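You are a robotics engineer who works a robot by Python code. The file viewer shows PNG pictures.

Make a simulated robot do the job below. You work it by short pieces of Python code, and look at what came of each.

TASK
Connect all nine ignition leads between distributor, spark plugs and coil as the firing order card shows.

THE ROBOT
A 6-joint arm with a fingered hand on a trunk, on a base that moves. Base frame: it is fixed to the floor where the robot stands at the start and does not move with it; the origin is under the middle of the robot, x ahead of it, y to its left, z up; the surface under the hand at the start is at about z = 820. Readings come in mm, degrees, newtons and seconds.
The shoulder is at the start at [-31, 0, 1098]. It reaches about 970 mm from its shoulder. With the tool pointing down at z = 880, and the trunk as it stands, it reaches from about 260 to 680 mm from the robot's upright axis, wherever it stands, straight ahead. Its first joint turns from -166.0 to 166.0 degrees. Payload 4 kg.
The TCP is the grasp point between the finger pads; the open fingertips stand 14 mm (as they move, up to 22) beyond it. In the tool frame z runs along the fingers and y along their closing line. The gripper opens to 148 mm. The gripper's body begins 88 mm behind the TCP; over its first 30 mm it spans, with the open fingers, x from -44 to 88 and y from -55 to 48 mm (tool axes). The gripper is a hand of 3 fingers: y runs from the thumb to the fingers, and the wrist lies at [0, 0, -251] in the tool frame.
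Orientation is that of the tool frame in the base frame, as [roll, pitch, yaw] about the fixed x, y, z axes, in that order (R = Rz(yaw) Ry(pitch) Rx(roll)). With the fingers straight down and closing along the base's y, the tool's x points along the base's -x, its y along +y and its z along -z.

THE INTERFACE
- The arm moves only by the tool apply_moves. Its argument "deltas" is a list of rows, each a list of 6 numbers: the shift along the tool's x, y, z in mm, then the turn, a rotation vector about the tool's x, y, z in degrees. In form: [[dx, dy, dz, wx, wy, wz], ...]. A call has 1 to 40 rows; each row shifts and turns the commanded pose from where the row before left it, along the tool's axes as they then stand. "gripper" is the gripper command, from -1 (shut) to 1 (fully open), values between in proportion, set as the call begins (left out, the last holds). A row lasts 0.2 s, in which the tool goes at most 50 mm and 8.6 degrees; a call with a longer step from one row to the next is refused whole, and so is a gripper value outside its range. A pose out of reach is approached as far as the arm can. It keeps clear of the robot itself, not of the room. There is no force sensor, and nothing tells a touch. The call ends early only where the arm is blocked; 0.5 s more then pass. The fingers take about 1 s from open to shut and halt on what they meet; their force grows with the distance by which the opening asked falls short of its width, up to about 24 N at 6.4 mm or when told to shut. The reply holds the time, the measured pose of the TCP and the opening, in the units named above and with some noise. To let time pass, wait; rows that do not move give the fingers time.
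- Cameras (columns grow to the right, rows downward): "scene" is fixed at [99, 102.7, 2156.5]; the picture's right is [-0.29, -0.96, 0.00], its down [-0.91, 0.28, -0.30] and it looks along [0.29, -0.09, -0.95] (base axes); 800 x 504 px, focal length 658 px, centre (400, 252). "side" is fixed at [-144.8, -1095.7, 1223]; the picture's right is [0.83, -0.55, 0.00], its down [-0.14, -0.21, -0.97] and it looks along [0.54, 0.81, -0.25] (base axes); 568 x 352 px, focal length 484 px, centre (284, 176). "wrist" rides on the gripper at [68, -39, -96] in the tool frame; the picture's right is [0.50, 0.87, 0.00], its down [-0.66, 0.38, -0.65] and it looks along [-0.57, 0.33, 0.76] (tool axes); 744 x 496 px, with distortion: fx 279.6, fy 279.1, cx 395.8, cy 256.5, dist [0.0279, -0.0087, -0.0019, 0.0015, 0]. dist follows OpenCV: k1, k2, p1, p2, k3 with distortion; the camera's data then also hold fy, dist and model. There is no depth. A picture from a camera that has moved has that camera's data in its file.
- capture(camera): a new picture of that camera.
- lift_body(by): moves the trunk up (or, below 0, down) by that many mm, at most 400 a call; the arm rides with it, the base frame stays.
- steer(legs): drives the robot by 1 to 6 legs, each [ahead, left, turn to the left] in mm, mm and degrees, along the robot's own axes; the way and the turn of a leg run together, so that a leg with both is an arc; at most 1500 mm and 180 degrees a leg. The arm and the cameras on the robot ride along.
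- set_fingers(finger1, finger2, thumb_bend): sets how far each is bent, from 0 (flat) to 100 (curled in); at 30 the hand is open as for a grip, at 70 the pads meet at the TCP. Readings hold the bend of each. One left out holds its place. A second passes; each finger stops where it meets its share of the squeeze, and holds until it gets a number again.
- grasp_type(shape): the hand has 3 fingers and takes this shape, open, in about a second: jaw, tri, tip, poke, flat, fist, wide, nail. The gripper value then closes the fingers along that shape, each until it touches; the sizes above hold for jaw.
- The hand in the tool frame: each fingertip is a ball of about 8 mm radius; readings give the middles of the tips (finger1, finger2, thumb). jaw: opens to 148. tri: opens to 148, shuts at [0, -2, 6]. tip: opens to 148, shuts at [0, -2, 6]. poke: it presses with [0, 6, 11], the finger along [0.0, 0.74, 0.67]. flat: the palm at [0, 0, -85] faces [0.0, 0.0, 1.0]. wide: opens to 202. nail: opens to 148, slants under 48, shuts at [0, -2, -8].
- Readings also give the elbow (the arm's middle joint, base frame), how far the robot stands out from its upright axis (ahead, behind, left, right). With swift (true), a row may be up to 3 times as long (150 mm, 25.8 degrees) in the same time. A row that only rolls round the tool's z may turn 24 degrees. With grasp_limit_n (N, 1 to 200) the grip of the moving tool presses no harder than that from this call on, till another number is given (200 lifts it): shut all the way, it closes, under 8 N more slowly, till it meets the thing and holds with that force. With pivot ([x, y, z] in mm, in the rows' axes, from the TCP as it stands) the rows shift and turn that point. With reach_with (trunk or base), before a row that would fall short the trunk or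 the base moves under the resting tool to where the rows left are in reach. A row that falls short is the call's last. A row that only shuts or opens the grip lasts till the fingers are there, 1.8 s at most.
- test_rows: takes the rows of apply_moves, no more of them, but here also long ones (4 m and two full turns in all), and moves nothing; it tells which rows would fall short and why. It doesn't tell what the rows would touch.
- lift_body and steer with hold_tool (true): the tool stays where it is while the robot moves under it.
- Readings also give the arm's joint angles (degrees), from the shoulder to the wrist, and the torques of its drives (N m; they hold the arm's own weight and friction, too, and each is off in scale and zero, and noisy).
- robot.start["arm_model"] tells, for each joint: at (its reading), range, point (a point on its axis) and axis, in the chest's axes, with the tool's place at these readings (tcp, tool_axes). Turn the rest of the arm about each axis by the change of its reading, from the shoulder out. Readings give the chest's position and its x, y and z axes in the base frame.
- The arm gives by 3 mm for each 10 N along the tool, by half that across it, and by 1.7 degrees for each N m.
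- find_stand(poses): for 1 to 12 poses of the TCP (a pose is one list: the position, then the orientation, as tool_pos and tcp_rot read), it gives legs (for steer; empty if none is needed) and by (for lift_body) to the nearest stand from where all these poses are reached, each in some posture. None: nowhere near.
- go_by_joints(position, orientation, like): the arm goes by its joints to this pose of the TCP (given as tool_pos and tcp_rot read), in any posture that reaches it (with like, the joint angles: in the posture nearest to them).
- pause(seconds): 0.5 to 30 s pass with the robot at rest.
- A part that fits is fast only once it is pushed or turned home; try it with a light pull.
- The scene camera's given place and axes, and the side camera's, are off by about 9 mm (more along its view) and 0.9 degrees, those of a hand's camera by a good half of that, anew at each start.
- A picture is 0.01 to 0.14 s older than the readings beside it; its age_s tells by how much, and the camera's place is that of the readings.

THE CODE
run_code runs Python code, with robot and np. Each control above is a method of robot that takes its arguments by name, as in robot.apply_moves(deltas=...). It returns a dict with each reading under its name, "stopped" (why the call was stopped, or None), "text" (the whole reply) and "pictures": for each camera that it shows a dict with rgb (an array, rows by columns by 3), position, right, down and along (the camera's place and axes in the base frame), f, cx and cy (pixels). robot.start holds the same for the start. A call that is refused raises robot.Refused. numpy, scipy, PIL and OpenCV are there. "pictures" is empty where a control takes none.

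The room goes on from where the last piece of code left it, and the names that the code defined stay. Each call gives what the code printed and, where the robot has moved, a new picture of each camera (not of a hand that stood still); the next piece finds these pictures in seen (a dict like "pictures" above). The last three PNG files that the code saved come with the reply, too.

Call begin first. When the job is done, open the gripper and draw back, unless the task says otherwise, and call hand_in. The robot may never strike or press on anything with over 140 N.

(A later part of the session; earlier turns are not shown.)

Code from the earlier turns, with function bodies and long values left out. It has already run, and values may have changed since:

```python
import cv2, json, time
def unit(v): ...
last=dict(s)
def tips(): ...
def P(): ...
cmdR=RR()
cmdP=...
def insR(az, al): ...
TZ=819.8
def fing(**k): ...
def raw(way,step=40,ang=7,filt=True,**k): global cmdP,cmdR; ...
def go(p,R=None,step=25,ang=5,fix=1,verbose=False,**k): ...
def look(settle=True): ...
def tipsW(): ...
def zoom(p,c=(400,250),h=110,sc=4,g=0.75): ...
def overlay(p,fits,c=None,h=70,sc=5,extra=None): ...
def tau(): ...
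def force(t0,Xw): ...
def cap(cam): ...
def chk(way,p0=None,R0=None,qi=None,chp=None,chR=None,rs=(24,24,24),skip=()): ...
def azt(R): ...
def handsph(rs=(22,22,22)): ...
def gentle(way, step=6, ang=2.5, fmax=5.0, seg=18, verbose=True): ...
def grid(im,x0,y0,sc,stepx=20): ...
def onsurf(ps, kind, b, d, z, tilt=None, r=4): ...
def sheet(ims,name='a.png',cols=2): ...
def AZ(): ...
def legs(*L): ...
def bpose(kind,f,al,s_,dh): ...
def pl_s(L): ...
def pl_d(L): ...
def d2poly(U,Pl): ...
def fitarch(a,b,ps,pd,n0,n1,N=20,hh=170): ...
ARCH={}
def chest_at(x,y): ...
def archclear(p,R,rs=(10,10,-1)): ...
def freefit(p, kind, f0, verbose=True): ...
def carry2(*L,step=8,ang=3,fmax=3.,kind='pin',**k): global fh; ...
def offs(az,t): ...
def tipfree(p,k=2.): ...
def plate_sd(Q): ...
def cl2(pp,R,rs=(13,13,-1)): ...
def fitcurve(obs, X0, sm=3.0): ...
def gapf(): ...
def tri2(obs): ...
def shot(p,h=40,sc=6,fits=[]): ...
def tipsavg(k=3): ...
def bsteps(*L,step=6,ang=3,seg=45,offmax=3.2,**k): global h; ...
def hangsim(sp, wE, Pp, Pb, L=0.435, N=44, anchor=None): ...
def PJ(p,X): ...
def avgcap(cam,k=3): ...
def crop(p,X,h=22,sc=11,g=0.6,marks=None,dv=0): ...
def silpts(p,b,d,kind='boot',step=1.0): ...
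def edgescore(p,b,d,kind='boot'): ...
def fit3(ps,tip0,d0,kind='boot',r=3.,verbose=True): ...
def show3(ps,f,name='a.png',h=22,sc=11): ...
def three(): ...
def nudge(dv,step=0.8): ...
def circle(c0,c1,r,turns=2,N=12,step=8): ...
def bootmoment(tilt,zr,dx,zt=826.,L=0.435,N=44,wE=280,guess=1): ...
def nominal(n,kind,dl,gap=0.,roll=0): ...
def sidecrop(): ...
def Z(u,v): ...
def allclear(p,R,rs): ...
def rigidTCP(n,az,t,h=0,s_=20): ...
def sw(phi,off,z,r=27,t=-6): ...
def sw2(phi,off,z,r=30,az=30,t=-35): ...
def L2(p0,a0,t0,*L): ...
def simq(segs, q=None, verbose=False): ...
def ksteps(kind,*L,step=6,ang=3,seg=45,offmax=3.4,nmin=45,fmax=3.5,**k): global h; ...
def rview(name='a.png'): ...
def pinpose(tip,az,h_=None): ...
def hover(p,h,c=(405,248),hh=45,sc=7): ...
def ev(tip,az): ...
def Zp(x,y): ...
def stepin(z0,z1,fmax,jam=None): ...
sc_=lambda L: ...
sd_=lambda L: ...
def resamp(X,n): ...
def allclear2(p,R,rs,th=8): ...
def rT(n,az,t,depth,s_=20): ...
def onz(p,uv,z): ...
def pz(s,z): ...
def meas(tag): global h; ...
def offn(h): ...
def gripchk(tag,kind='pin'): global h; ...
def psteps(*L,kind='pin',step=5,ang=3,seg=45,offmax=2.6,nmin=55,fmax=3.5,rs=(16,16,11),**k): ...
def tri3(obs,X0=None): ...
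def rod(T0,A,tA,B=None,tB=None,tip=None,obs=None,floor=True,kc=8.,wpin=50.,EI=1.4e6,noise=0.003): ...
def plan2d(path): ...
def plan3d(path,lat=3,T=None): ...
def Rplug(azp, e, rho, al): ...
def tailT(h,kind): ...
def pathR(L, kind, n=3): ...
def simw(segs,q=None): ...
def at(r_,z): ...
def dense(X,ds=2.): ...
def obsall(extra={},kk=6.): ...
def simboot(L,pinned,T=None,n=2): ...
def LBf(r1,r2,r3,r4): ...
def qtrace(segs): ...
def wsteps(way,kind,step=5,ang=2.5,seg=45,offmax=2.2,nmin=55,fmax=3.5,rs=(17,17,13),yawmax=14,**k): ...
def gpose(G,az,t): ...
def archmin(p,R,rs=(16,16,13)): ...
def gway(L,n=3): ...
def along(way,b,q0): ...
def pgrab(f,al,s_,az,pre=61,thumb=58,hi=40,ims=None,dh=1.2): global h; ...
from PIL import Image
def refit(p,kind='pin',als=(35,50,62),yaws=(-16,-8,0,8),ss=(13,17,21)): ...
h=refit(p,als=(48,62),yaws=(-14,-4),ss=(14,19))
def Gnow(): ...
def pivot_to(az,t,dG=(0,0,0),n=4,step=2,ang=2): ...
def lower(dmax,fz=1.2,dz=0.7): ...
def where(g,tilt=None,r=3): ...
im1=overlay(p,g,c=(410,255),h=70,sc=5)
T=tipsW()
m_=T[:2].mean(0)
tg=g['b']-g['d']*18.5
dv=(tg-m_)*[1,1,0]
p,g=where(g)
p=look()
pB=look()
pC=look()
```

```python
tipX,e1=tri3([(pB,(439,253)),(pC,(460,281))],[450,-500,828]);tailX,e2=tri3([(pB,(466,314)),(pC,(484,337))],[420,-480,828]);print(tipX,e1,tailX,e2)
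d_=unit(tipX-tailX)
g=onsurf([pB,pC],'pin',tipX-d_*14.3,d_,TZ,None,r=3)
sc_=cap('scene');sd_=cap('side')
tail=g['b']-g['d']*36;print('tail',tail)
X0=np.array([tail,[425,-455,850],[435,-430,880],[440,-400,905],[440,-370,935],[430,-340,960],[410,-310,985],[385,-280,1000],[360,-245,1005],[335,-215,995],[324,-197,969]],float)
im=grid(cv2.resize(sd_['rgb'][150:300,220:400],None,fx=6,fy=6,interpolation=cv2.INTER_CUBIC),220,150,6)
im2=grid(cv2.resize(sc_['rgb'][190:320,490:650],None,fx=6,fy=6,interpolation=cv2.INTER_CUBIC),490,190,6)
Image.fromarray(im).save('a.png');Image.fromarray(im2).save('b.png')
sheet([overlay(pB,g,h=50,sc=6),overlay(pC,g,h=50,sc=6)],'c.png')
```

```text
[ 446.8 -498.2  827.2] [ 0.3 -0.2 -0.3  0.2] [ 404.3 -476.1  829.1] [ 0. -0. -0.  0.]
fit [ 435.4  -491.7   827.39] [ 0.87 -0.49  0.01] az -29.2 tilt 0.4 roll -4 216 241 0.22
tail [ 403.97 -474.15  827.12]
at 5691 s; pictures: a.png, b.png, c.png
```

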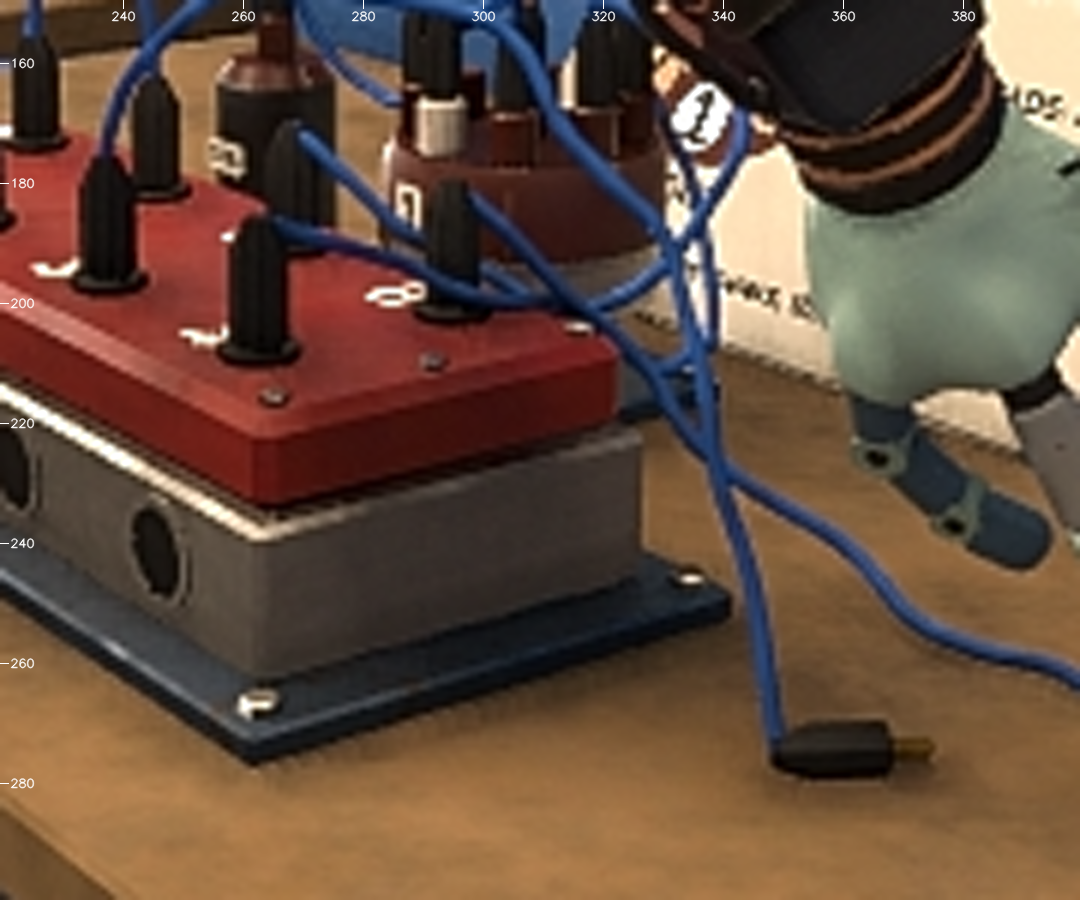

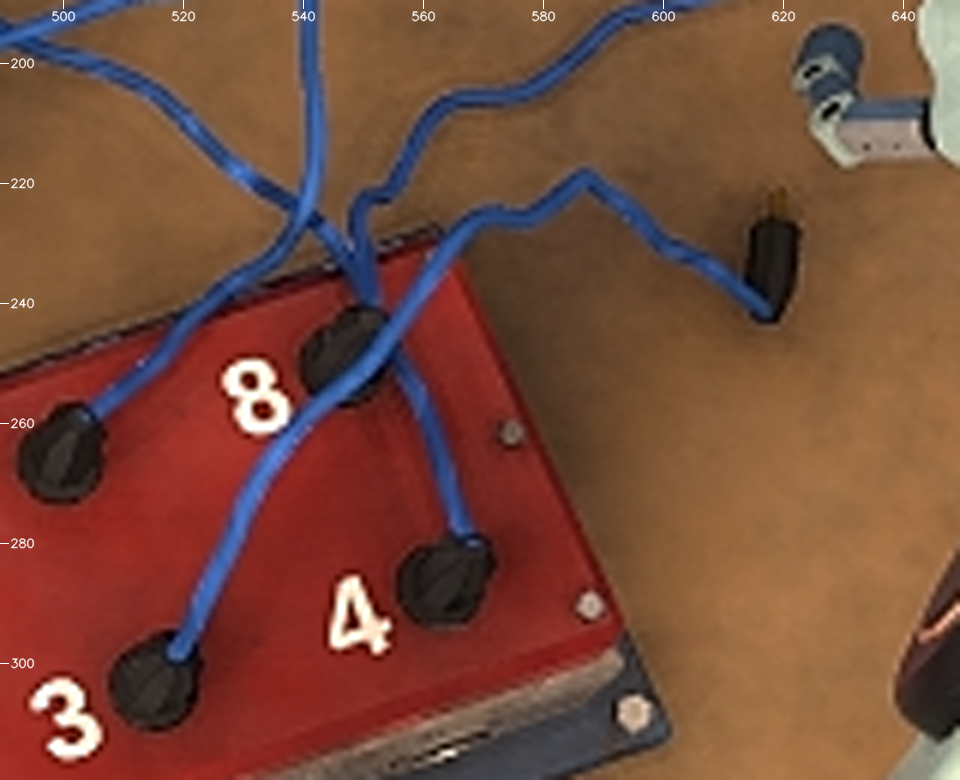

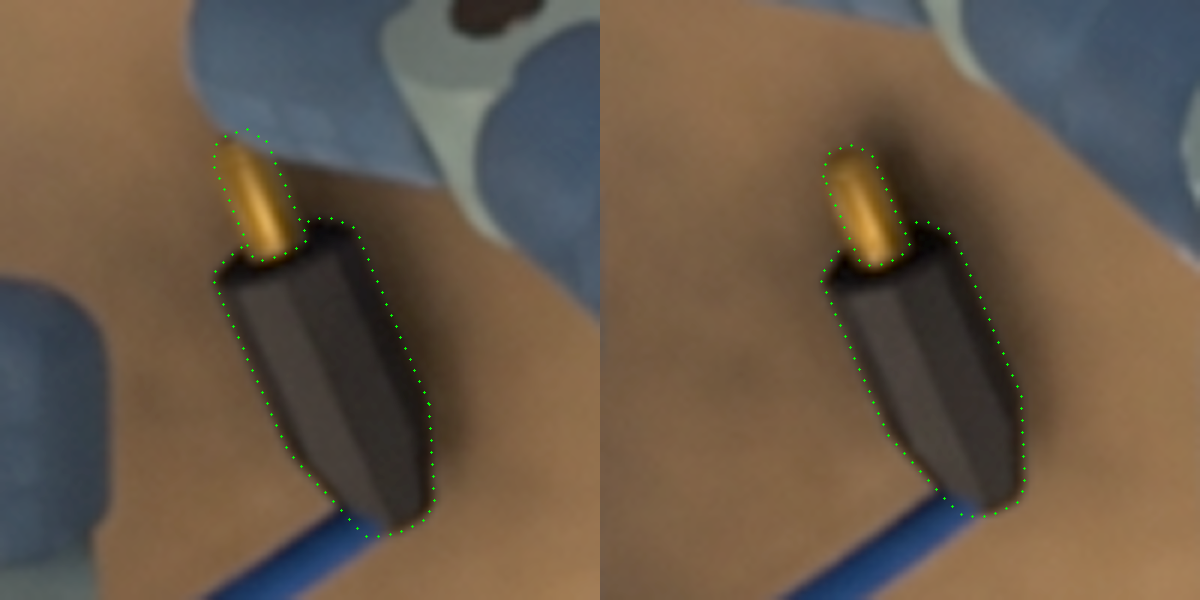

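```python
sdu=[(349,274),(346,260),(343,245),(339,228),(336,213),(333,200),(331,191),(322,181),(312,170),(307,159),(302,153),(290,150),(275,146)]
scu=[(617,241),(608,234),(600,230),(593,223),(587,219),(581,223),(576,225),(569,225),(565,229),(560,237),(555,245),(548,253),(540,259),(533,268),(529,277),(524,288),(519,298)]
pBu=[(463,314),(440,329),(418,343),(380,372),(360,392),(340,408),(315,425)]
pCu=[(482,339),(450,360),(420,380),(380,418),(365,428)]
X0=np.array([tail,[417,-458,843],[428,-443,862],[438,-425,880],[446,-405,900],[445,-385,922],[440,-360,945],[435,-335,970],[420,-310,990],[395,-285,1005],[370,-255,1010],[345,-225,1000],[324,-197,969]],float)
C3=fitcurve([(sd_,sdu,0.7),(sc_,scu,1.),(pB,pBu,0.5),(pC,pCu,0.5)],X0,sm=5.);print(C3.round(0))
```

```text
[[ 405. -475.  828.]
 [ 415. -453.  856.]
 [ 423. -431.  884.]
 [ 430. -410.  914.]
 [ 437. -390.  943.]
 [ 430. -367.  971.]
 [ 422. -342.  996.]
 [ 416. -317. 1022.]
 [ 396. -290. 1034.]
 [ 377. -260. 1038.]
 [ 363. -232. 1019.]
 [ 344. -214.  995.]
 [ 324. -197.  969.]]
at 5691 s; pictures: none, as the robot has not moved
```

```python
ARCH['3']=C3
g3=g;dP=unit(g['d']*[1,1,0]);azp=np.degrees(np.arctan2(dP[1],dP[0]));azh=azp+90
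Rv=insR(azh,0);cP=g['b']-dP*12
# fingers at 67 (y about +5.5), pin centre 15.5 mm toward the thumb from them, plus 3 mm of room
pp=cP-Rv@np.array([0,5.5-15.5-3,6.]);pp[2]=TZ+9.5+6
print(pp,azh)
way=legs((cmdP+[0,0,25],20,-15),(np.array([pp[0]+25,pp[1]-30,930]),azh,0))+[(pp+[0,0,60],Rv),(pp+[0,0,3],Rv)]
print(chk(way,rs=(12,12,36)))
print([archmin(w[0],w[1],(12,12,36)) for w in way])
```

```text
[ 418.58 -497.2   835.3 ] 60.82001490882351
{'q': [45.0, 59.0, 0.0, 74.0, 4.0, 44.0, 72.0], 'margin': 53.8, 'err': 0.0, 'jump': 12.4, 'clear': [(4.5, 'table', 'finger'), (72.9, 'head', 'finger'), (139.3, 'plug w8', 'finger')]}
[(91, '3', 'f2'), (92, '3', 'f2'), (74, '3', 'th'), (24, '3', 'th'), (12, '3', 'f2')]
at 5691 s; pictures: none, as the robot has not moved
```

```python
fing(finger1=67,finger2=67,thumb_bend=53)
for w in way[:-1]: go(*w,step=14,ang=4,fix=0)
print(gentle([(pp+[0,0,20],Rv)],step=6,seg=20,fmax=3.5));go(pp+[0,0,17],Rv,step=3,fix=1)
p=look();g=onsurf(p,'pin',g3['b'],g3['d'],TZ,0,r=3)
print('pin centre in tool',cmdR.T@(g['b']-g['d']*12-cmdP),tips())
sheet([overlay(p,g,c=(400,240),h=80,sc=5)],'a.png',1)
```

```text
bend [67.0, 67.0, 54.0] tips [[12.1, 7.0, 5.5], [-12.0, 7.1, 6.5], [0.2, -39.3, 5.6]]
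felt [0.2, 0.6]
True
fit [ 434.1  -491.37  826.54] [ 0.88 -0.48 -0.01] az -28.9 tilt -0.7 roll 0 138 160 0.25
pin centre in tool [ -1.53 -12.36  25.65] [[ 12.1   7.    5.5]
 [-12.    7.1   6.5]
 [  0.2 -39.3   5.6]]
at 5702 s; pictures: scene, wrist, side, a.png
```

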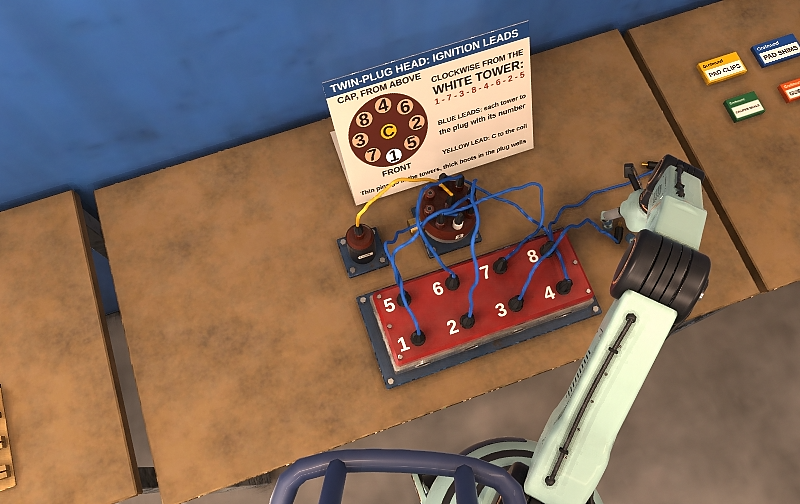

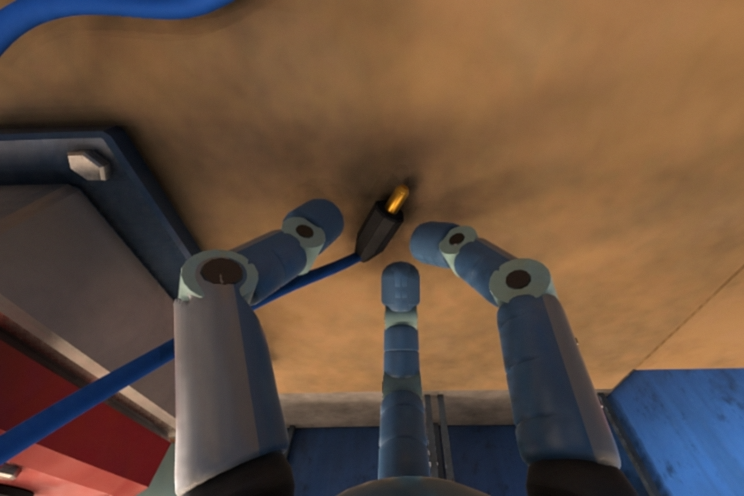

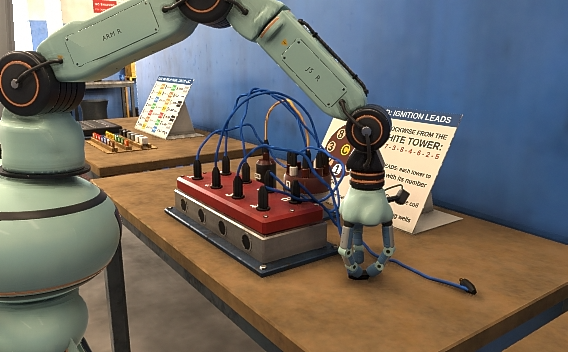

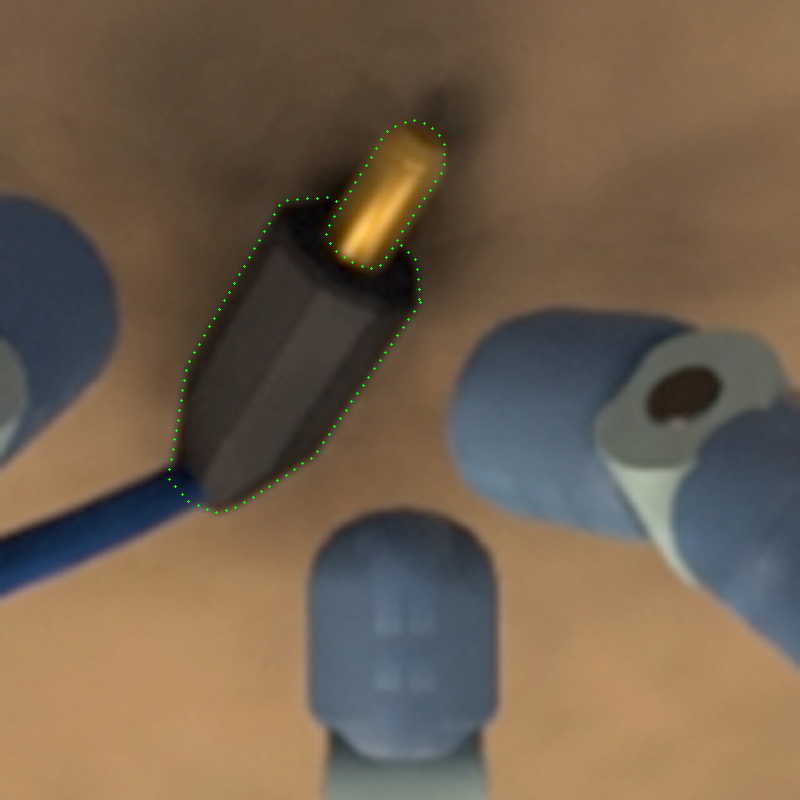

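```python
fing(finger1=69.3,finger2=69.3,thumb_bend=55)
T=tips();dP=unit(g['d']*[1,1,0]);cP=g['b']-dP*12.5
pp=cP-Rv@np.array([0,T[:2,1].mean()-15.5-2,6.]);pp[2]=TZ+9+6
go(pp+[0,0,10],Rv,step=2,fix=0);go(pp+[0,0,4],Rv,step=2,fix=0);lower(4.2,1.5)
raw([(cmdP+[0,0,0.4],None)],1,1,filt=False)
fing(thumb_bend=64)
p=look();g=onsurf(p,'pin',g['b']-Rv@[0,-2,0],g['d'],TZ,0,r=3)
print('pin centre in tool',cmdR.T@(g['b']-g['d']*12-cmdP),tips())
sheet([overlay(p,g,c=(400,240),h=80,sc=5)],'a.png',1)
```

```text
bend [69.0, 69.0, 56.0] tips [[8.8, 4.8, 6.8], [-9.2, 4.6, 5.1], [0.3, -35.4, 5.3]]
0.7:-0.5 1.4:-0.8 2.1:-0.3 2.8:-0.7 3.5:-0.7 4.2:0.4 tips h [ 8.3 10.1]
bend [68.0, 68.0, 64.0] tips [[9.5, 8.6, 5.6], [-8.0, 8.0, 7.1], [0.0, -19.1, 5.8]]
fit [ 434.37 -494.25  827.74] [ 0.87 -0.49  0.01] az -29.5 tilt 0.4 roll -21 74 174 0.34
pin centre in tool [  2.8  -11.02   7.66] [[  9.1   3.8   6. ]
 [ -7.7   4.3   6.2]
 [  0.1 -23.3   6.6]]
at 5711 s; pictures: scene, wrist, side, a.png
```

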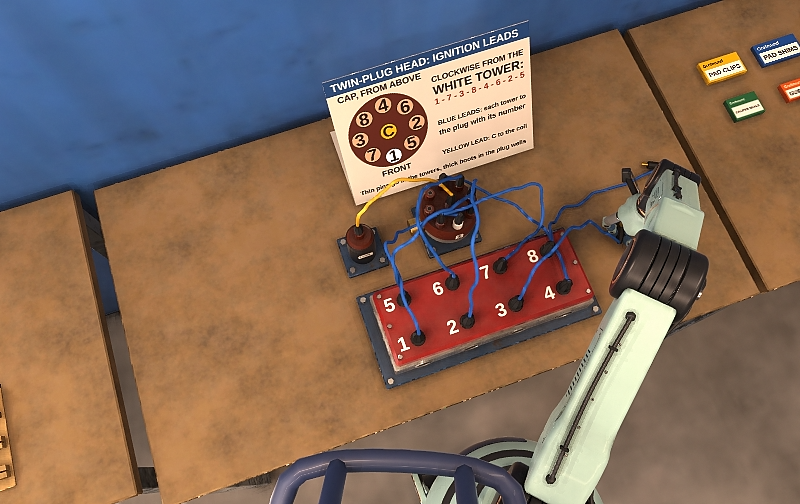

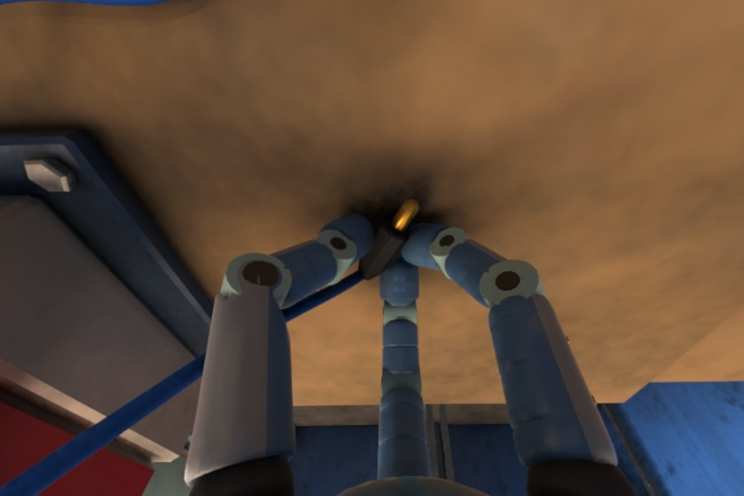

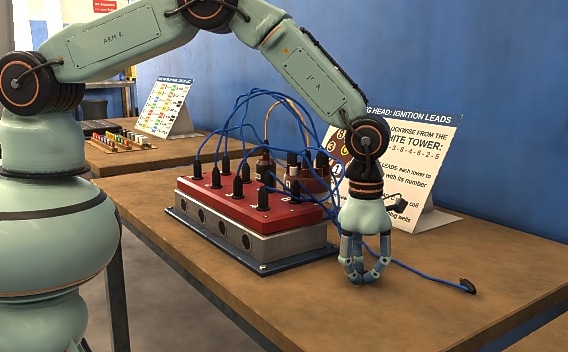

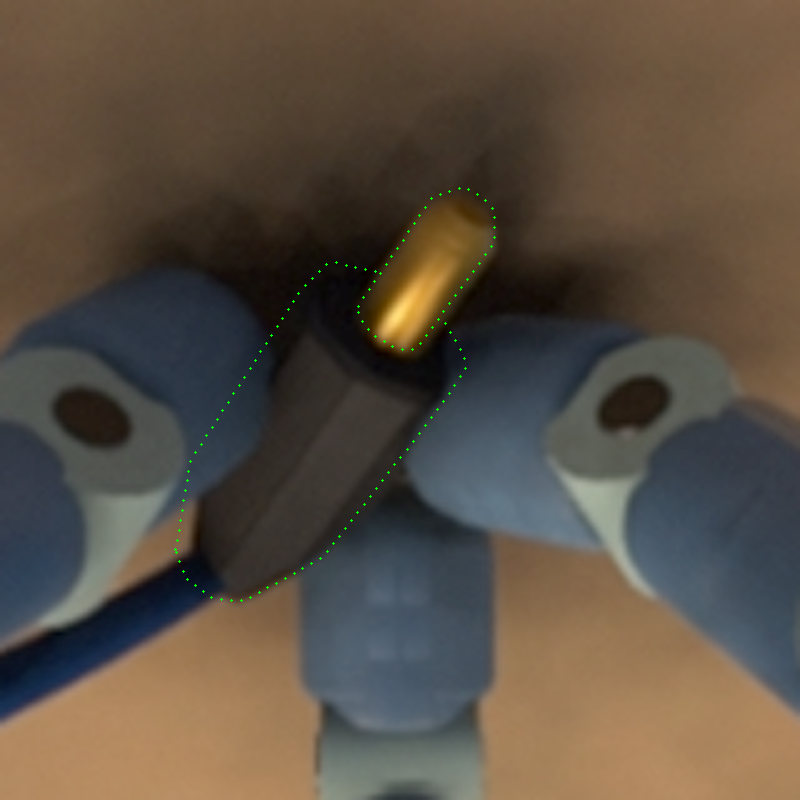

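```python
bT=cmdR.T@(g['b']-cmdP);dT=cmdR.T@g['d']
R2=insR(AZ()+4.5,0);tl=np.array([462,-522,0.]);p2=tl-R2@(bT-dT*36);p2[2]=cmdP[2]+3;print(p2)
raw([(cmdP+[0,0,3],None)],1.5,1,filt=False)
print(gentle([(p2,R2)],step=5,seg=25,fmax=3.5))
p=look();print(tips());g=onsurf(p,'pin',cmdP+cmdR@bT,cmdR@dT,TZ+3,0,r=2)
sheet([overlay(p,g,c=(400,240),h=80,sc=5)],'a.png',1)
```

```text
[ 476.6  -540.99  838.36]
felt [0.3, 0.4, 0.1]
True
[[  9.5   3.1   5.1]
 [ -7.7   4.3   6.2]
 [  0.1 -23.3   6.6]]
fit [ 493.4  -536.14  830.1 ] [ 0.91 -0.4  -0.01] az -23.8 tilt -0.5 roll 9 91 172 0.28
at 5716 s; pictures: scene, wrist, side, a.png
```

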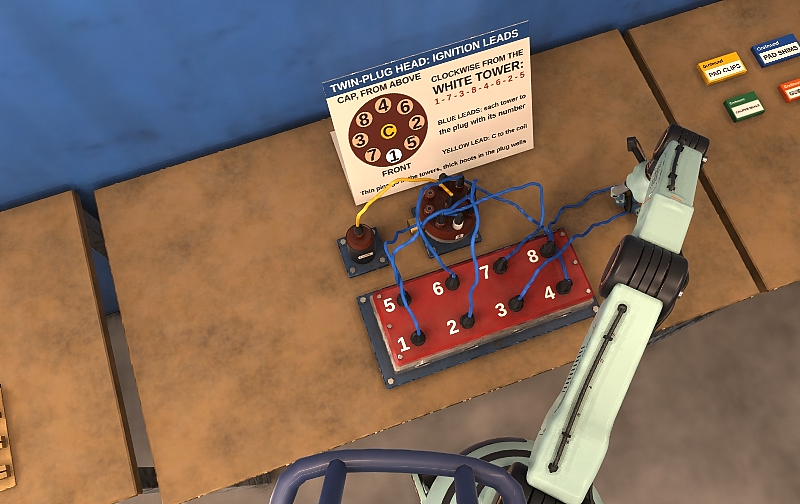

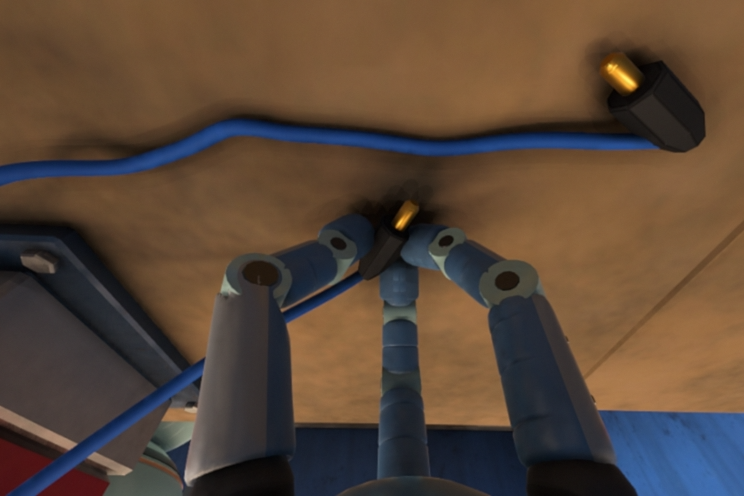

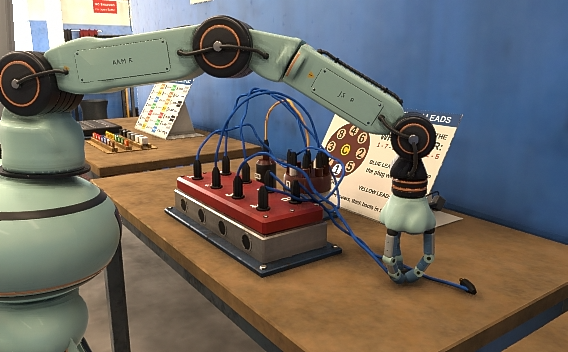

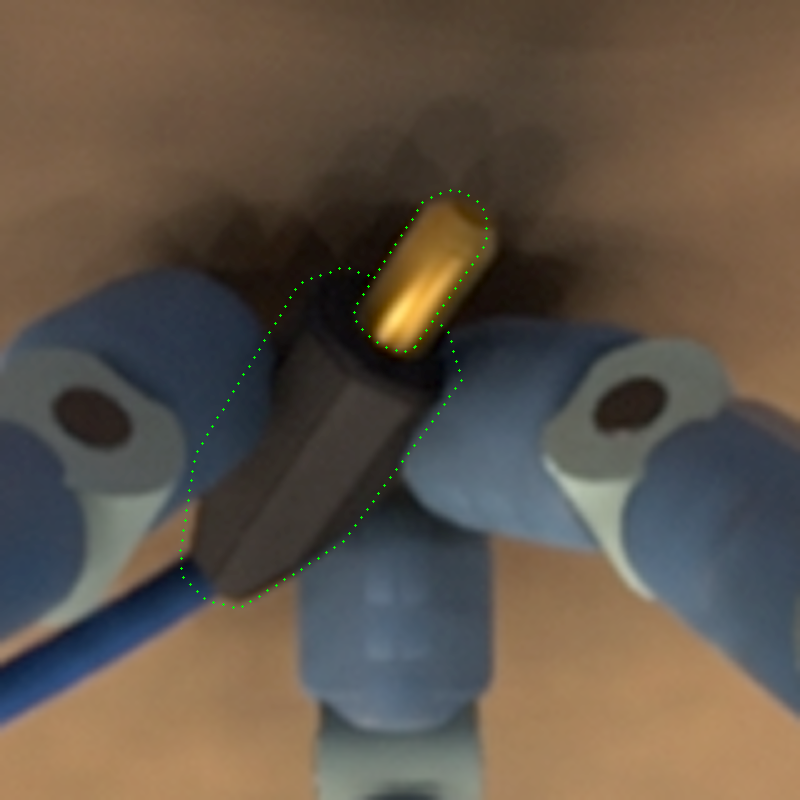

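```python
lower(2.8,1.5)
fing(thumb_bend=57)
raw([(cmdP+cmdR@[0,2.5,-1],None)],1,1,filt=False)
p=look();g=onsurf(p,'pin',g['b']-[0,0,3],g['d'],TZ,None,r=3);im1=overlay(p,g,c=(400,240),h=80,sc=4)
print(gentle([(cmdP+[0,0,30],None)],step=4,seg=30,fmax=3.5))
pA=look();g=onsurf(pA,'pin',g['b'],g['d'],TZ,None,r=3)
sheet([im1,overlay(pA,g,c=(400,240),h=80,sc=4)],'a.png',2)
```

```text
0.7:-0.0 1.4:0.4 2.1:-0.3 2.8:0.3 tips h [11.   9.9]
bend [69.0, 69.0, 56.0] tips [[7.6, 4.3, 6.2], [-8.6, 4.8, 6.3], [-0.2, -33.8, 6.3]]
fit [ 496.01 -533.86  827.61] [ 0.92 -0.4  -0.  ] az -23.3 tilt -0.1 roll -1 134 177 0.29
felt [0.2]
True
fit [ 495.93 -533.78  827.91] [ 0.92 -0.39  0.03] az -23.1 tilt 1.6 roll -3 132 155 0.26
at 5724 s; pictures: scene, wrist, side, a.png
```

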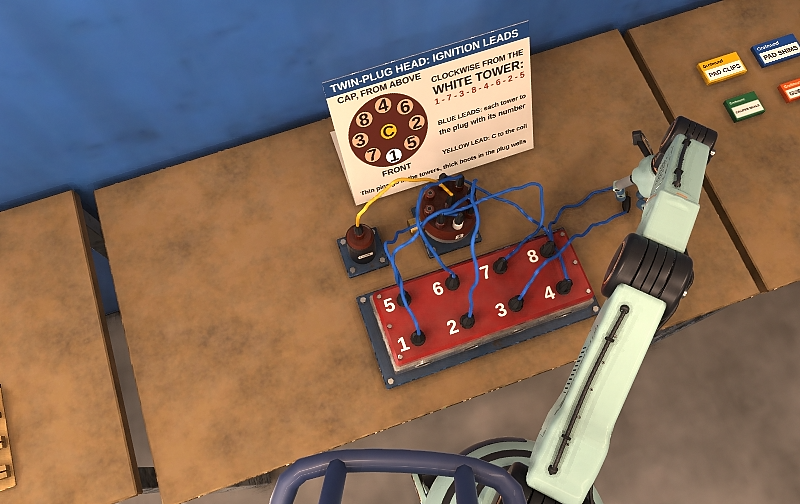

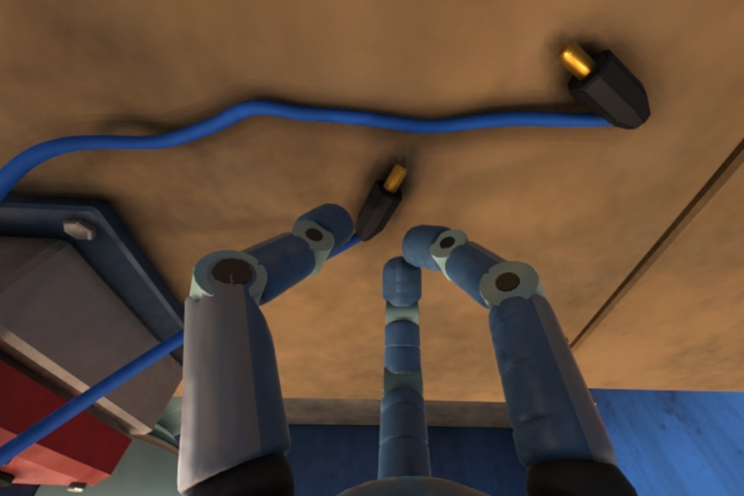

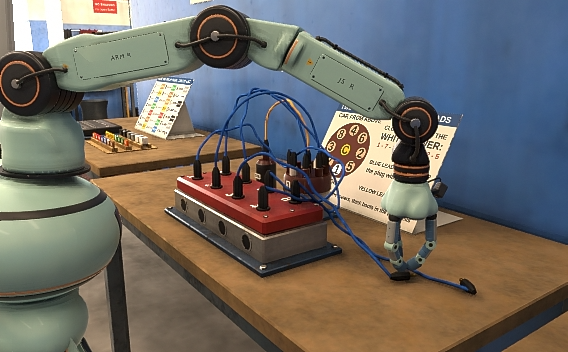

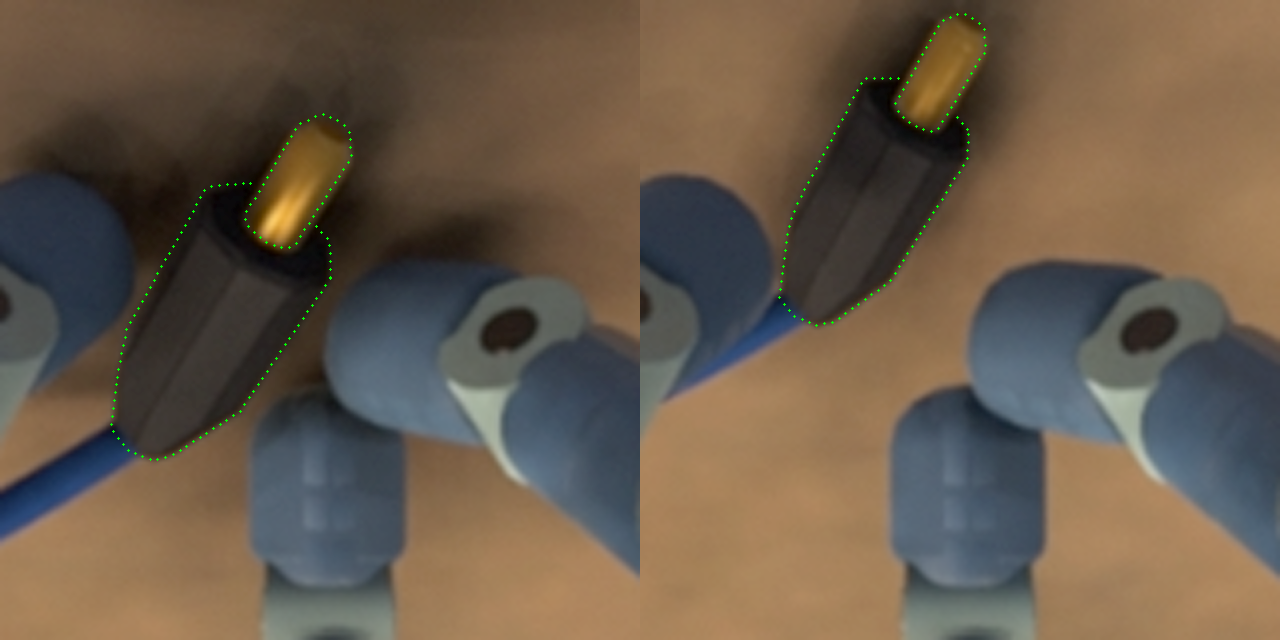

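```python
g3=g;tail=g['b']-g['d']*36
sc_=cap('scene');sd_=cap('side')
im=grid(cv2.resize(sd_['rgb'][140:300,230:430],None,fx=5,fy=5,interpolation=cv2.INTER_CUBIC),230,140,5)
im2=grid(cv2.resize(sc_['rgb'][180:320,500:660],None,fx=5,fy=5,interpolation=cv2.INTER_CUBIC),500,180,5)
sheet([im,im2],'a.png');print(tail)
```

```text
[ 462.82 -519.67  826.87]
at 5724 s; pictures: a.png
```

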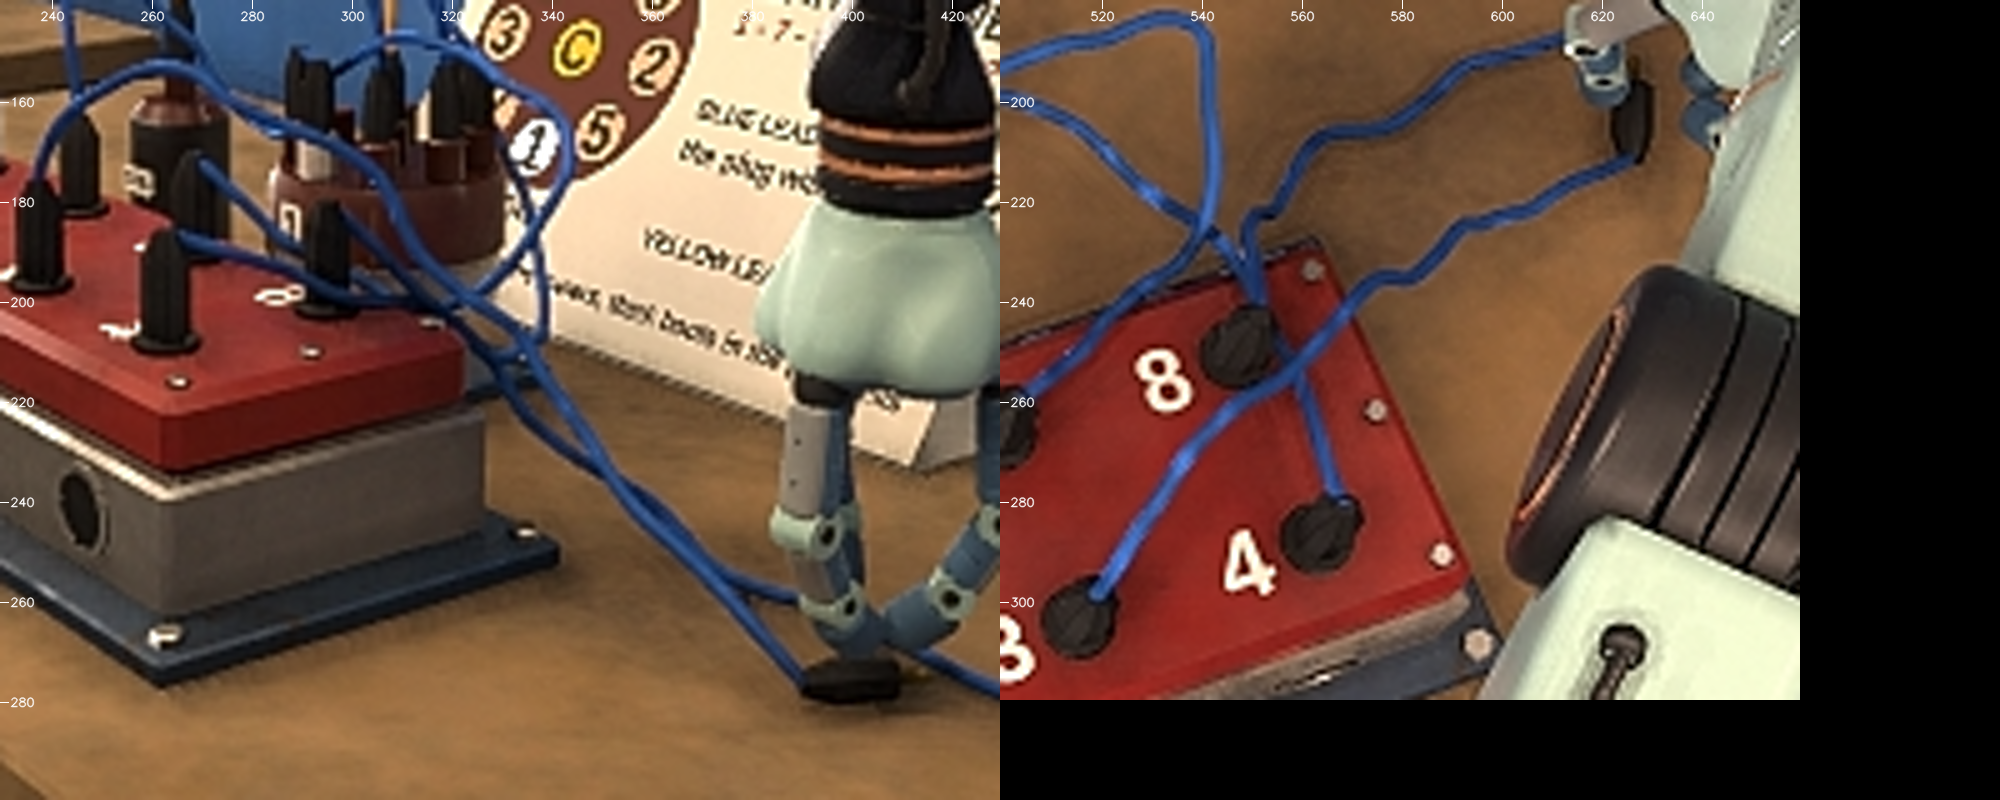

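```python
sdu=[(390,276),(380,265),(372,256),(362,245),(352,236),(343,221),(335,207),(326,200),(316,193),(308,182),(304,175),(294,168),(282,164),(272,157),(263,153),(252,155),(242,163),(238,174)]
scu=[(626,211),(615,215),(603,222),(592,225),(584,234),(574,236),(568,242),(560,251),(548,259),(537,271),(528,285),(520,298)]
X0=np.array([tail]+[tail+(np.array([324,-197,969])-tail)*u+[20*np.sin(np.pi*u),0,45*np.sin(np.pi*u**2)] for u in np.linspace(0,1,13)[1:]])
C3=fitcurve([(sd_,sdu,0.7),(sc_,scu,1.),(pA,[(358,239),(335,256),(182,339),(100,392),(2,457)],0.4)],X0,sm=5.);print(C3.round(0));ARCH['3']=C3
def dens(X,ds=3):
    l=np.r_[0,np.cumsum(np.linalg.norm(np.diff(X,axis=0),axis=1))];u=np.arange(0,l[-1],ds);return np.array([np.interp(u,l,X[:,k]) for k in range(3)]).T,u
Cd,ul=dens(C3)
def presscab(p,R,rs):
    H=handsph(rs);Q=p+H[:,:3]@R.T;r=H[:,3]+2.7;worst=(0,0,0,0)
    for X,u in zip(Cd,ul):
        if u<5: continue
        dh=np.linalg.norm(Q[:,:2]-X[:2],axis=1);m=dh<r
        if m.any():
            zb=Q[m,2]-np.sqrt(r[m]**2-dh[m]**2);dz=X[2]-zb.min()
            if dz/u>worst[0]: worst=(round(dz/u,2),round(dz,1),u,round(zb.min()-TZ,1))
    return worst
for al in (36,42,50,58,66,75):
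    pp,Rp=bpose('pin',g3,al,19,1.2);w=legs((pp+[0,0,60],azt(Rp)[0]-360,azt(Rp)[1]))
    c=chk([(cmdP+[0,0,40],None)]+legs((pp+[0,0,70],azt(Rp)[0]-360,azt(Rp)[1]))+[(pp,Rp)],rs=(24,24,31))
    print(al,presscab(pp,Rp,(24,24,31)),presscab(pp,Rp,(17,17,31)),c)
```

```text
[[ 464. -521.  828.]
 [ 456. -492.  851.]
 [ 447. -463.  872.]
 [ 439. -435.  895.]
 [ 432. -409.  920.]
 [ 422. -382.  945.]
 [ 410. -355.  967.]
 [ 400. -327.  990.]
 [ 384. -297. 1005.]
 [ 369. -265. 1017.]
 [ 353. -234. 1026.]
 [ 336. -212. 1001.]
 [ 323. -197.  970.]]
36 (np.float64(0.55), np.float64(34.3), np.float64(63.0), np.float64(11.2)) (np.float64(0.53), np.float64(32.0), np.float64(60.0), np.float64(11.8)) {'q': [50.0, 60.0, 0.0, 99.0, 142.0, 40.0, 17.0], 'margin': 22.1, 'err': 0.0, 'jump': 16.6, 'clear': [(-1.4, 'table', 'finger'), (47.9, 'head', 'wrist'), (80.7, 'plug w4', 'wrist')]}
42 (np.float64(0.46), np.float64(33.3), np.float64(72.0), np.float64(17.3)) (np.float64(0.45), np.float64(26.8), np.float64(60.0), np.float64(17.0)) {'q': [49.0, 59.0, 0.0, 97.0, 136.0, 32.0, 24.0], 'margin': 28.1, 'err': 0.0, 'jump': 17.6, 'clear': [(-1.2, 'table', 'finger'), (66.4, 'head', 'wrist'), (89.3, 'plug w4', 'wrist')]}
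50 (np.float64(0.35), np.float64(24.0), np.float64(69.0), np.float64(25.0)) (np.float64(0.33), np.float64(22.9), np.float64(69.0), np.float64(26.1)) {'q': [48.0, 57.0, 0.0, 93.0, 119.0, 21.0, 41.0], 'margin': 44.7, 'err': 0.0, 'jump': 18.7, 'clear': [(-1.0, 'table', 'finger'), (83.6, 'head', 'finger'), (104.5, 'plug w4', 'wrist')]}
58 (np.float64(0.2), np.float64(13.0), np.float64(66.0), np.float64(34.2)) (np.float64(0.18), np.float64(11.9), np.float64(66.0), np.float64(35.3)) {'q': [47.0, 57.0, 0.0, 87.0, 80.0, 15.0, 81.0], 'margin': 45.4, 'err': 0.0, 'jump': 9.0, 'clear': [(-0.7, 'table', 'finger'), (86.8, 'head', 'finger'), (129.6, 'plug w4', 'wrist')]}
66 (0, 0, 0, 0) (0, 0, 0, 0) {'q': [46.0, 58.0, 0.0, 80.0, 37.0, 20.0, 125.0], 'margin': 39.7, 'err': 0.0, 'jump': 5.0, 'clear': [(-0.3, 'table', 'finger'), (90.4, 'head', 'finger'), (157.6, 'plug w8', 'finger')]}
75 (0, 0, 0, 0) (0, 0, 0, 0) {'q': [45.0, 62.0, 0.0, 70.0, 15.0, 32.0, 147.0], 'margin': 23.3, 'err': 0.0, 'jump': 8.1, 'clear': [(0.1, 'table', 'finger'), (94.7, 'head', 'finger'), (167.1, 'plug w8', 'finger')]}
at 5724 s; pictures: none, as the robot has not moved
```

```python
go(cmdP+[0,0,30],None,step=8,fix=0)
ims=[]
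g=pgrab(g3,63,19.5,-23,pre=61.3,thumb=55,hi=55,ims=ims,dh=1.8)
print(tipsW()[:2,2]-TZ)
sheet(ims+[overlay(h['q'],h,c=(410,255),h=70,sc=4)],'a.png',2)
```

```text
bend [61.0, 61.0, 56.0] tips [[21.7, 11.8, 6.2], [-21.3, 12.1, 6.6], [0.1, -35.6, 5.5]]
{'q': [46.0, 57.0, 0.0, 83.0, 50.0, 17.0, 111.0], 'margin': 45.3, 'err': 0.0, 'jump': 5.7, 'clear': [(3.1, 'table', 'finger'), (90.0, 'head', 'finger'), (152.5, 'plug w4', 'wrist')]}
fit [ 497.17 -533.39  827.21] [ 0.92 -0.4   0.  ] az -23.6 tilt 0.2 roll -4 130 154 0.15
5.0:0.5 4.2:0.4 3.4:1.1 2.6:0.8 1.8:1.8 1.0:3.8 left 2.9
bend [67.0, 63.0, 56.0] tips [[11.1, 3.5, 8.1], [-16.0, 6.7, 10.2], [0.1, -35.6, 5.5]]
closed [ 484. -528.  841.] az -24 t -27 al 61.9 yaw -5.0 s 20.2 offn 4.3 n 101 gap 27.4 th -35.6
[12.88  9.56]
at 5745 s; pictures: scene, wrist, side, a.png
```

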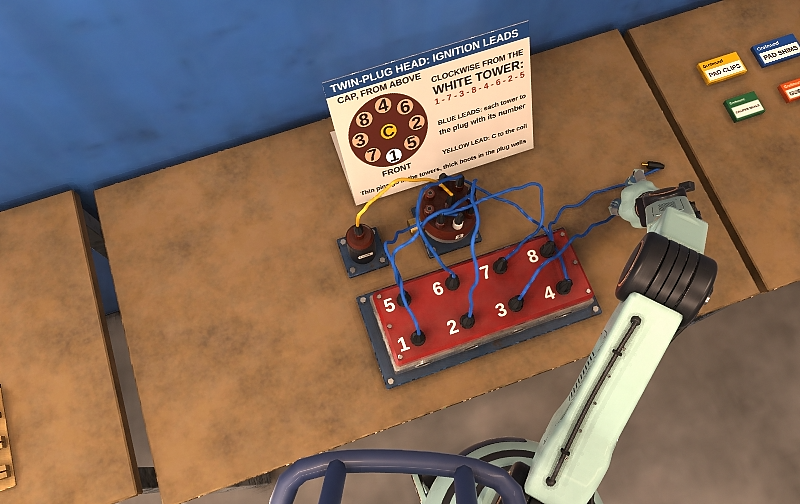

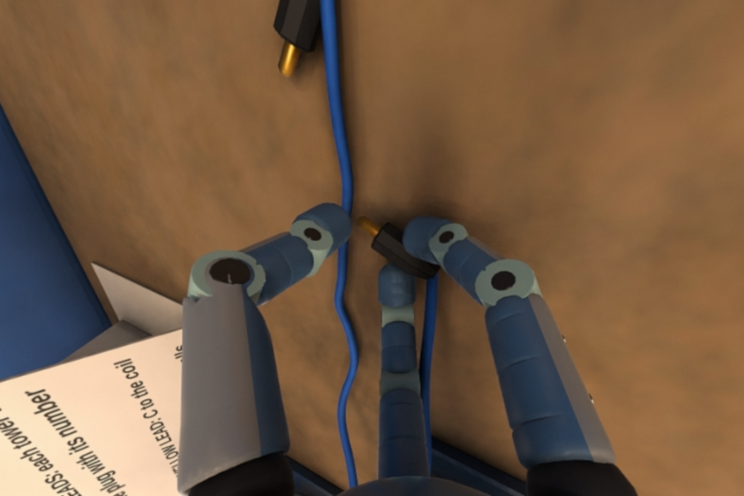

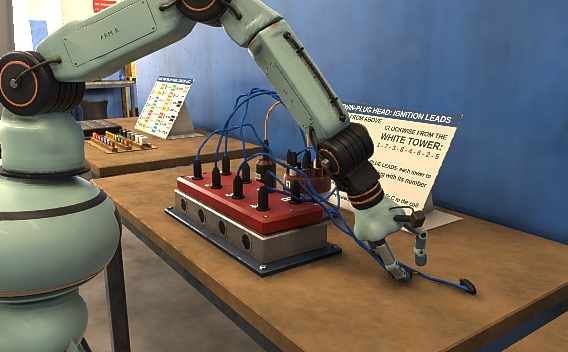

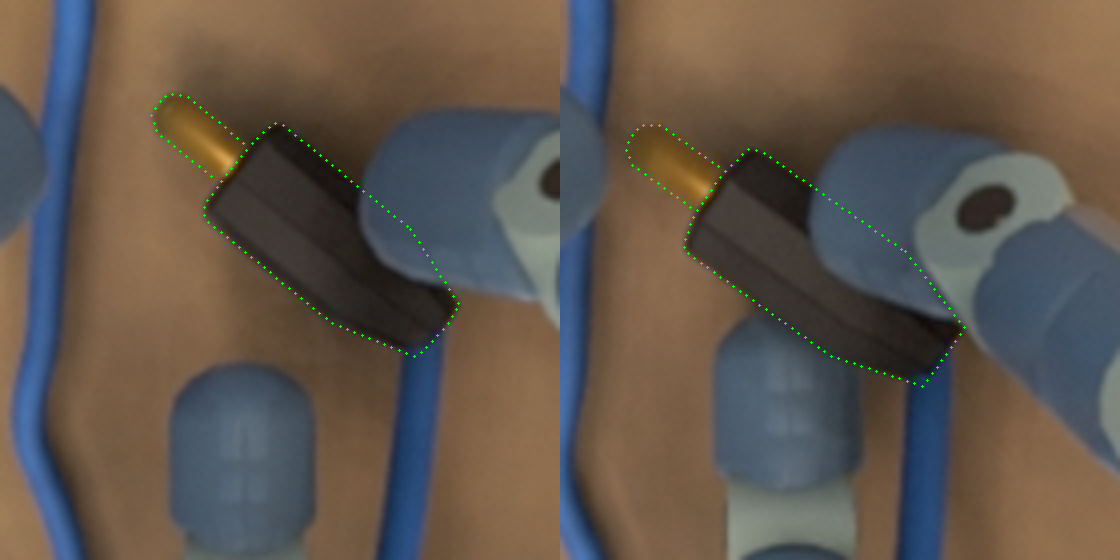

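```python
lower(3.5,3.0,0.6);p=gripchk('pressed');print(tips(),last['bend'])
im1=overlay(h['q'],h,c=(410,255),h=60,sc=5)
sheet([im1],'a.png',1)
```

```text
0.6:2.2 1.2:5.0 tips h [11.9  8.5]
pressed [ 484. -528.  840.] az -24 t -27 al 62.6 yaw -4.8 s 19.9 offn 3.2 n 96 gap 27.7 th -35.6
[[ 12.    3.4   7.9]
 [-15.5   5.8  10.5]
 [  0.1 -35.6   5.5]] [67.0, 64.0, 56.0]
at 5746 s; pictures: scene, wrist, side, a.png
```

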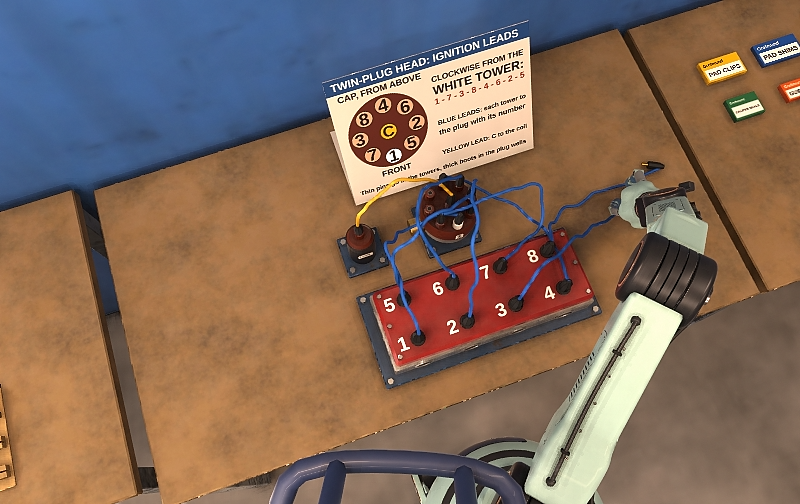

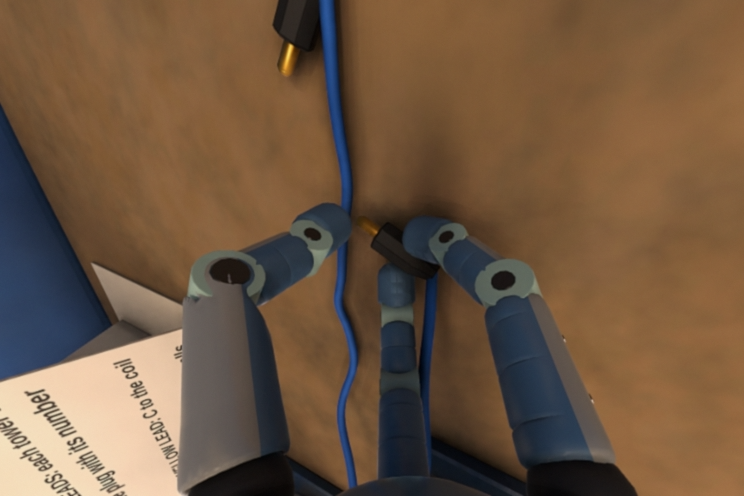

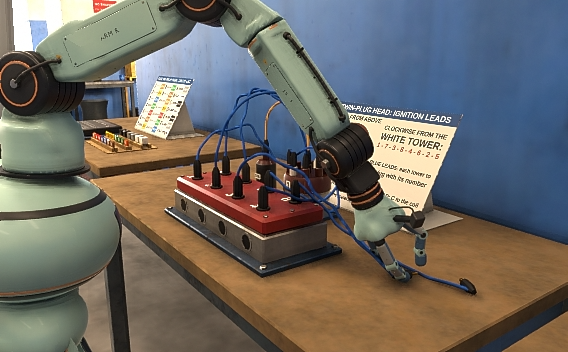

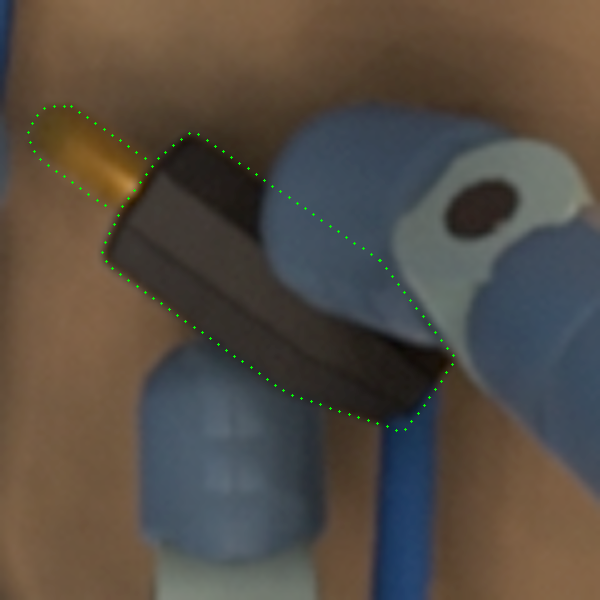

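```python
t0=tau();p0_=cmdP.copy();log=[]
for z in np.arange(0.8,5.7,0.8):
    raw([(p0_+[0,0,z],None)],2,1,filt=False);F=force(t0,Gnow());log.append('%.1f:%.1f'%(z,F[2]))
print(log);p=gripchk('lifted');print(tips(),last['bend'],tipsW()[:2,2]-TZ, (cmdP+cmdR@(h['b']-h['d']*h['s']))[2]-TZ)
print(P()-cmdP)
sheet([overlay(h['q'],h,c=(410,255),h=60,sc=5)],'a.png',1)
```

```text
['0.8:-3.8', '1.6:-4.8', '2.4:-4.2', '3.2:-5.8', '4.0:-5.8', '4.8:-6.5', '5.6:-5.5']
lifted [ 484. -528.  846.] az -24 t -27 al 62.5 yaw -6.1 s 19.6 offn 3.6 n 100 gap 28.3 th -35.6
[[ 12.    3.4   7.9]
 [-15.8   6.6  11.8]
 [  0.1 -35.6   5.5]] [67.0, 63.0, 56.0] [17.51 12.58] 11.724672135785
[-0.09  0.02  0.41]
at 5749 s; pictures: scene, wrist, side, a.png
```

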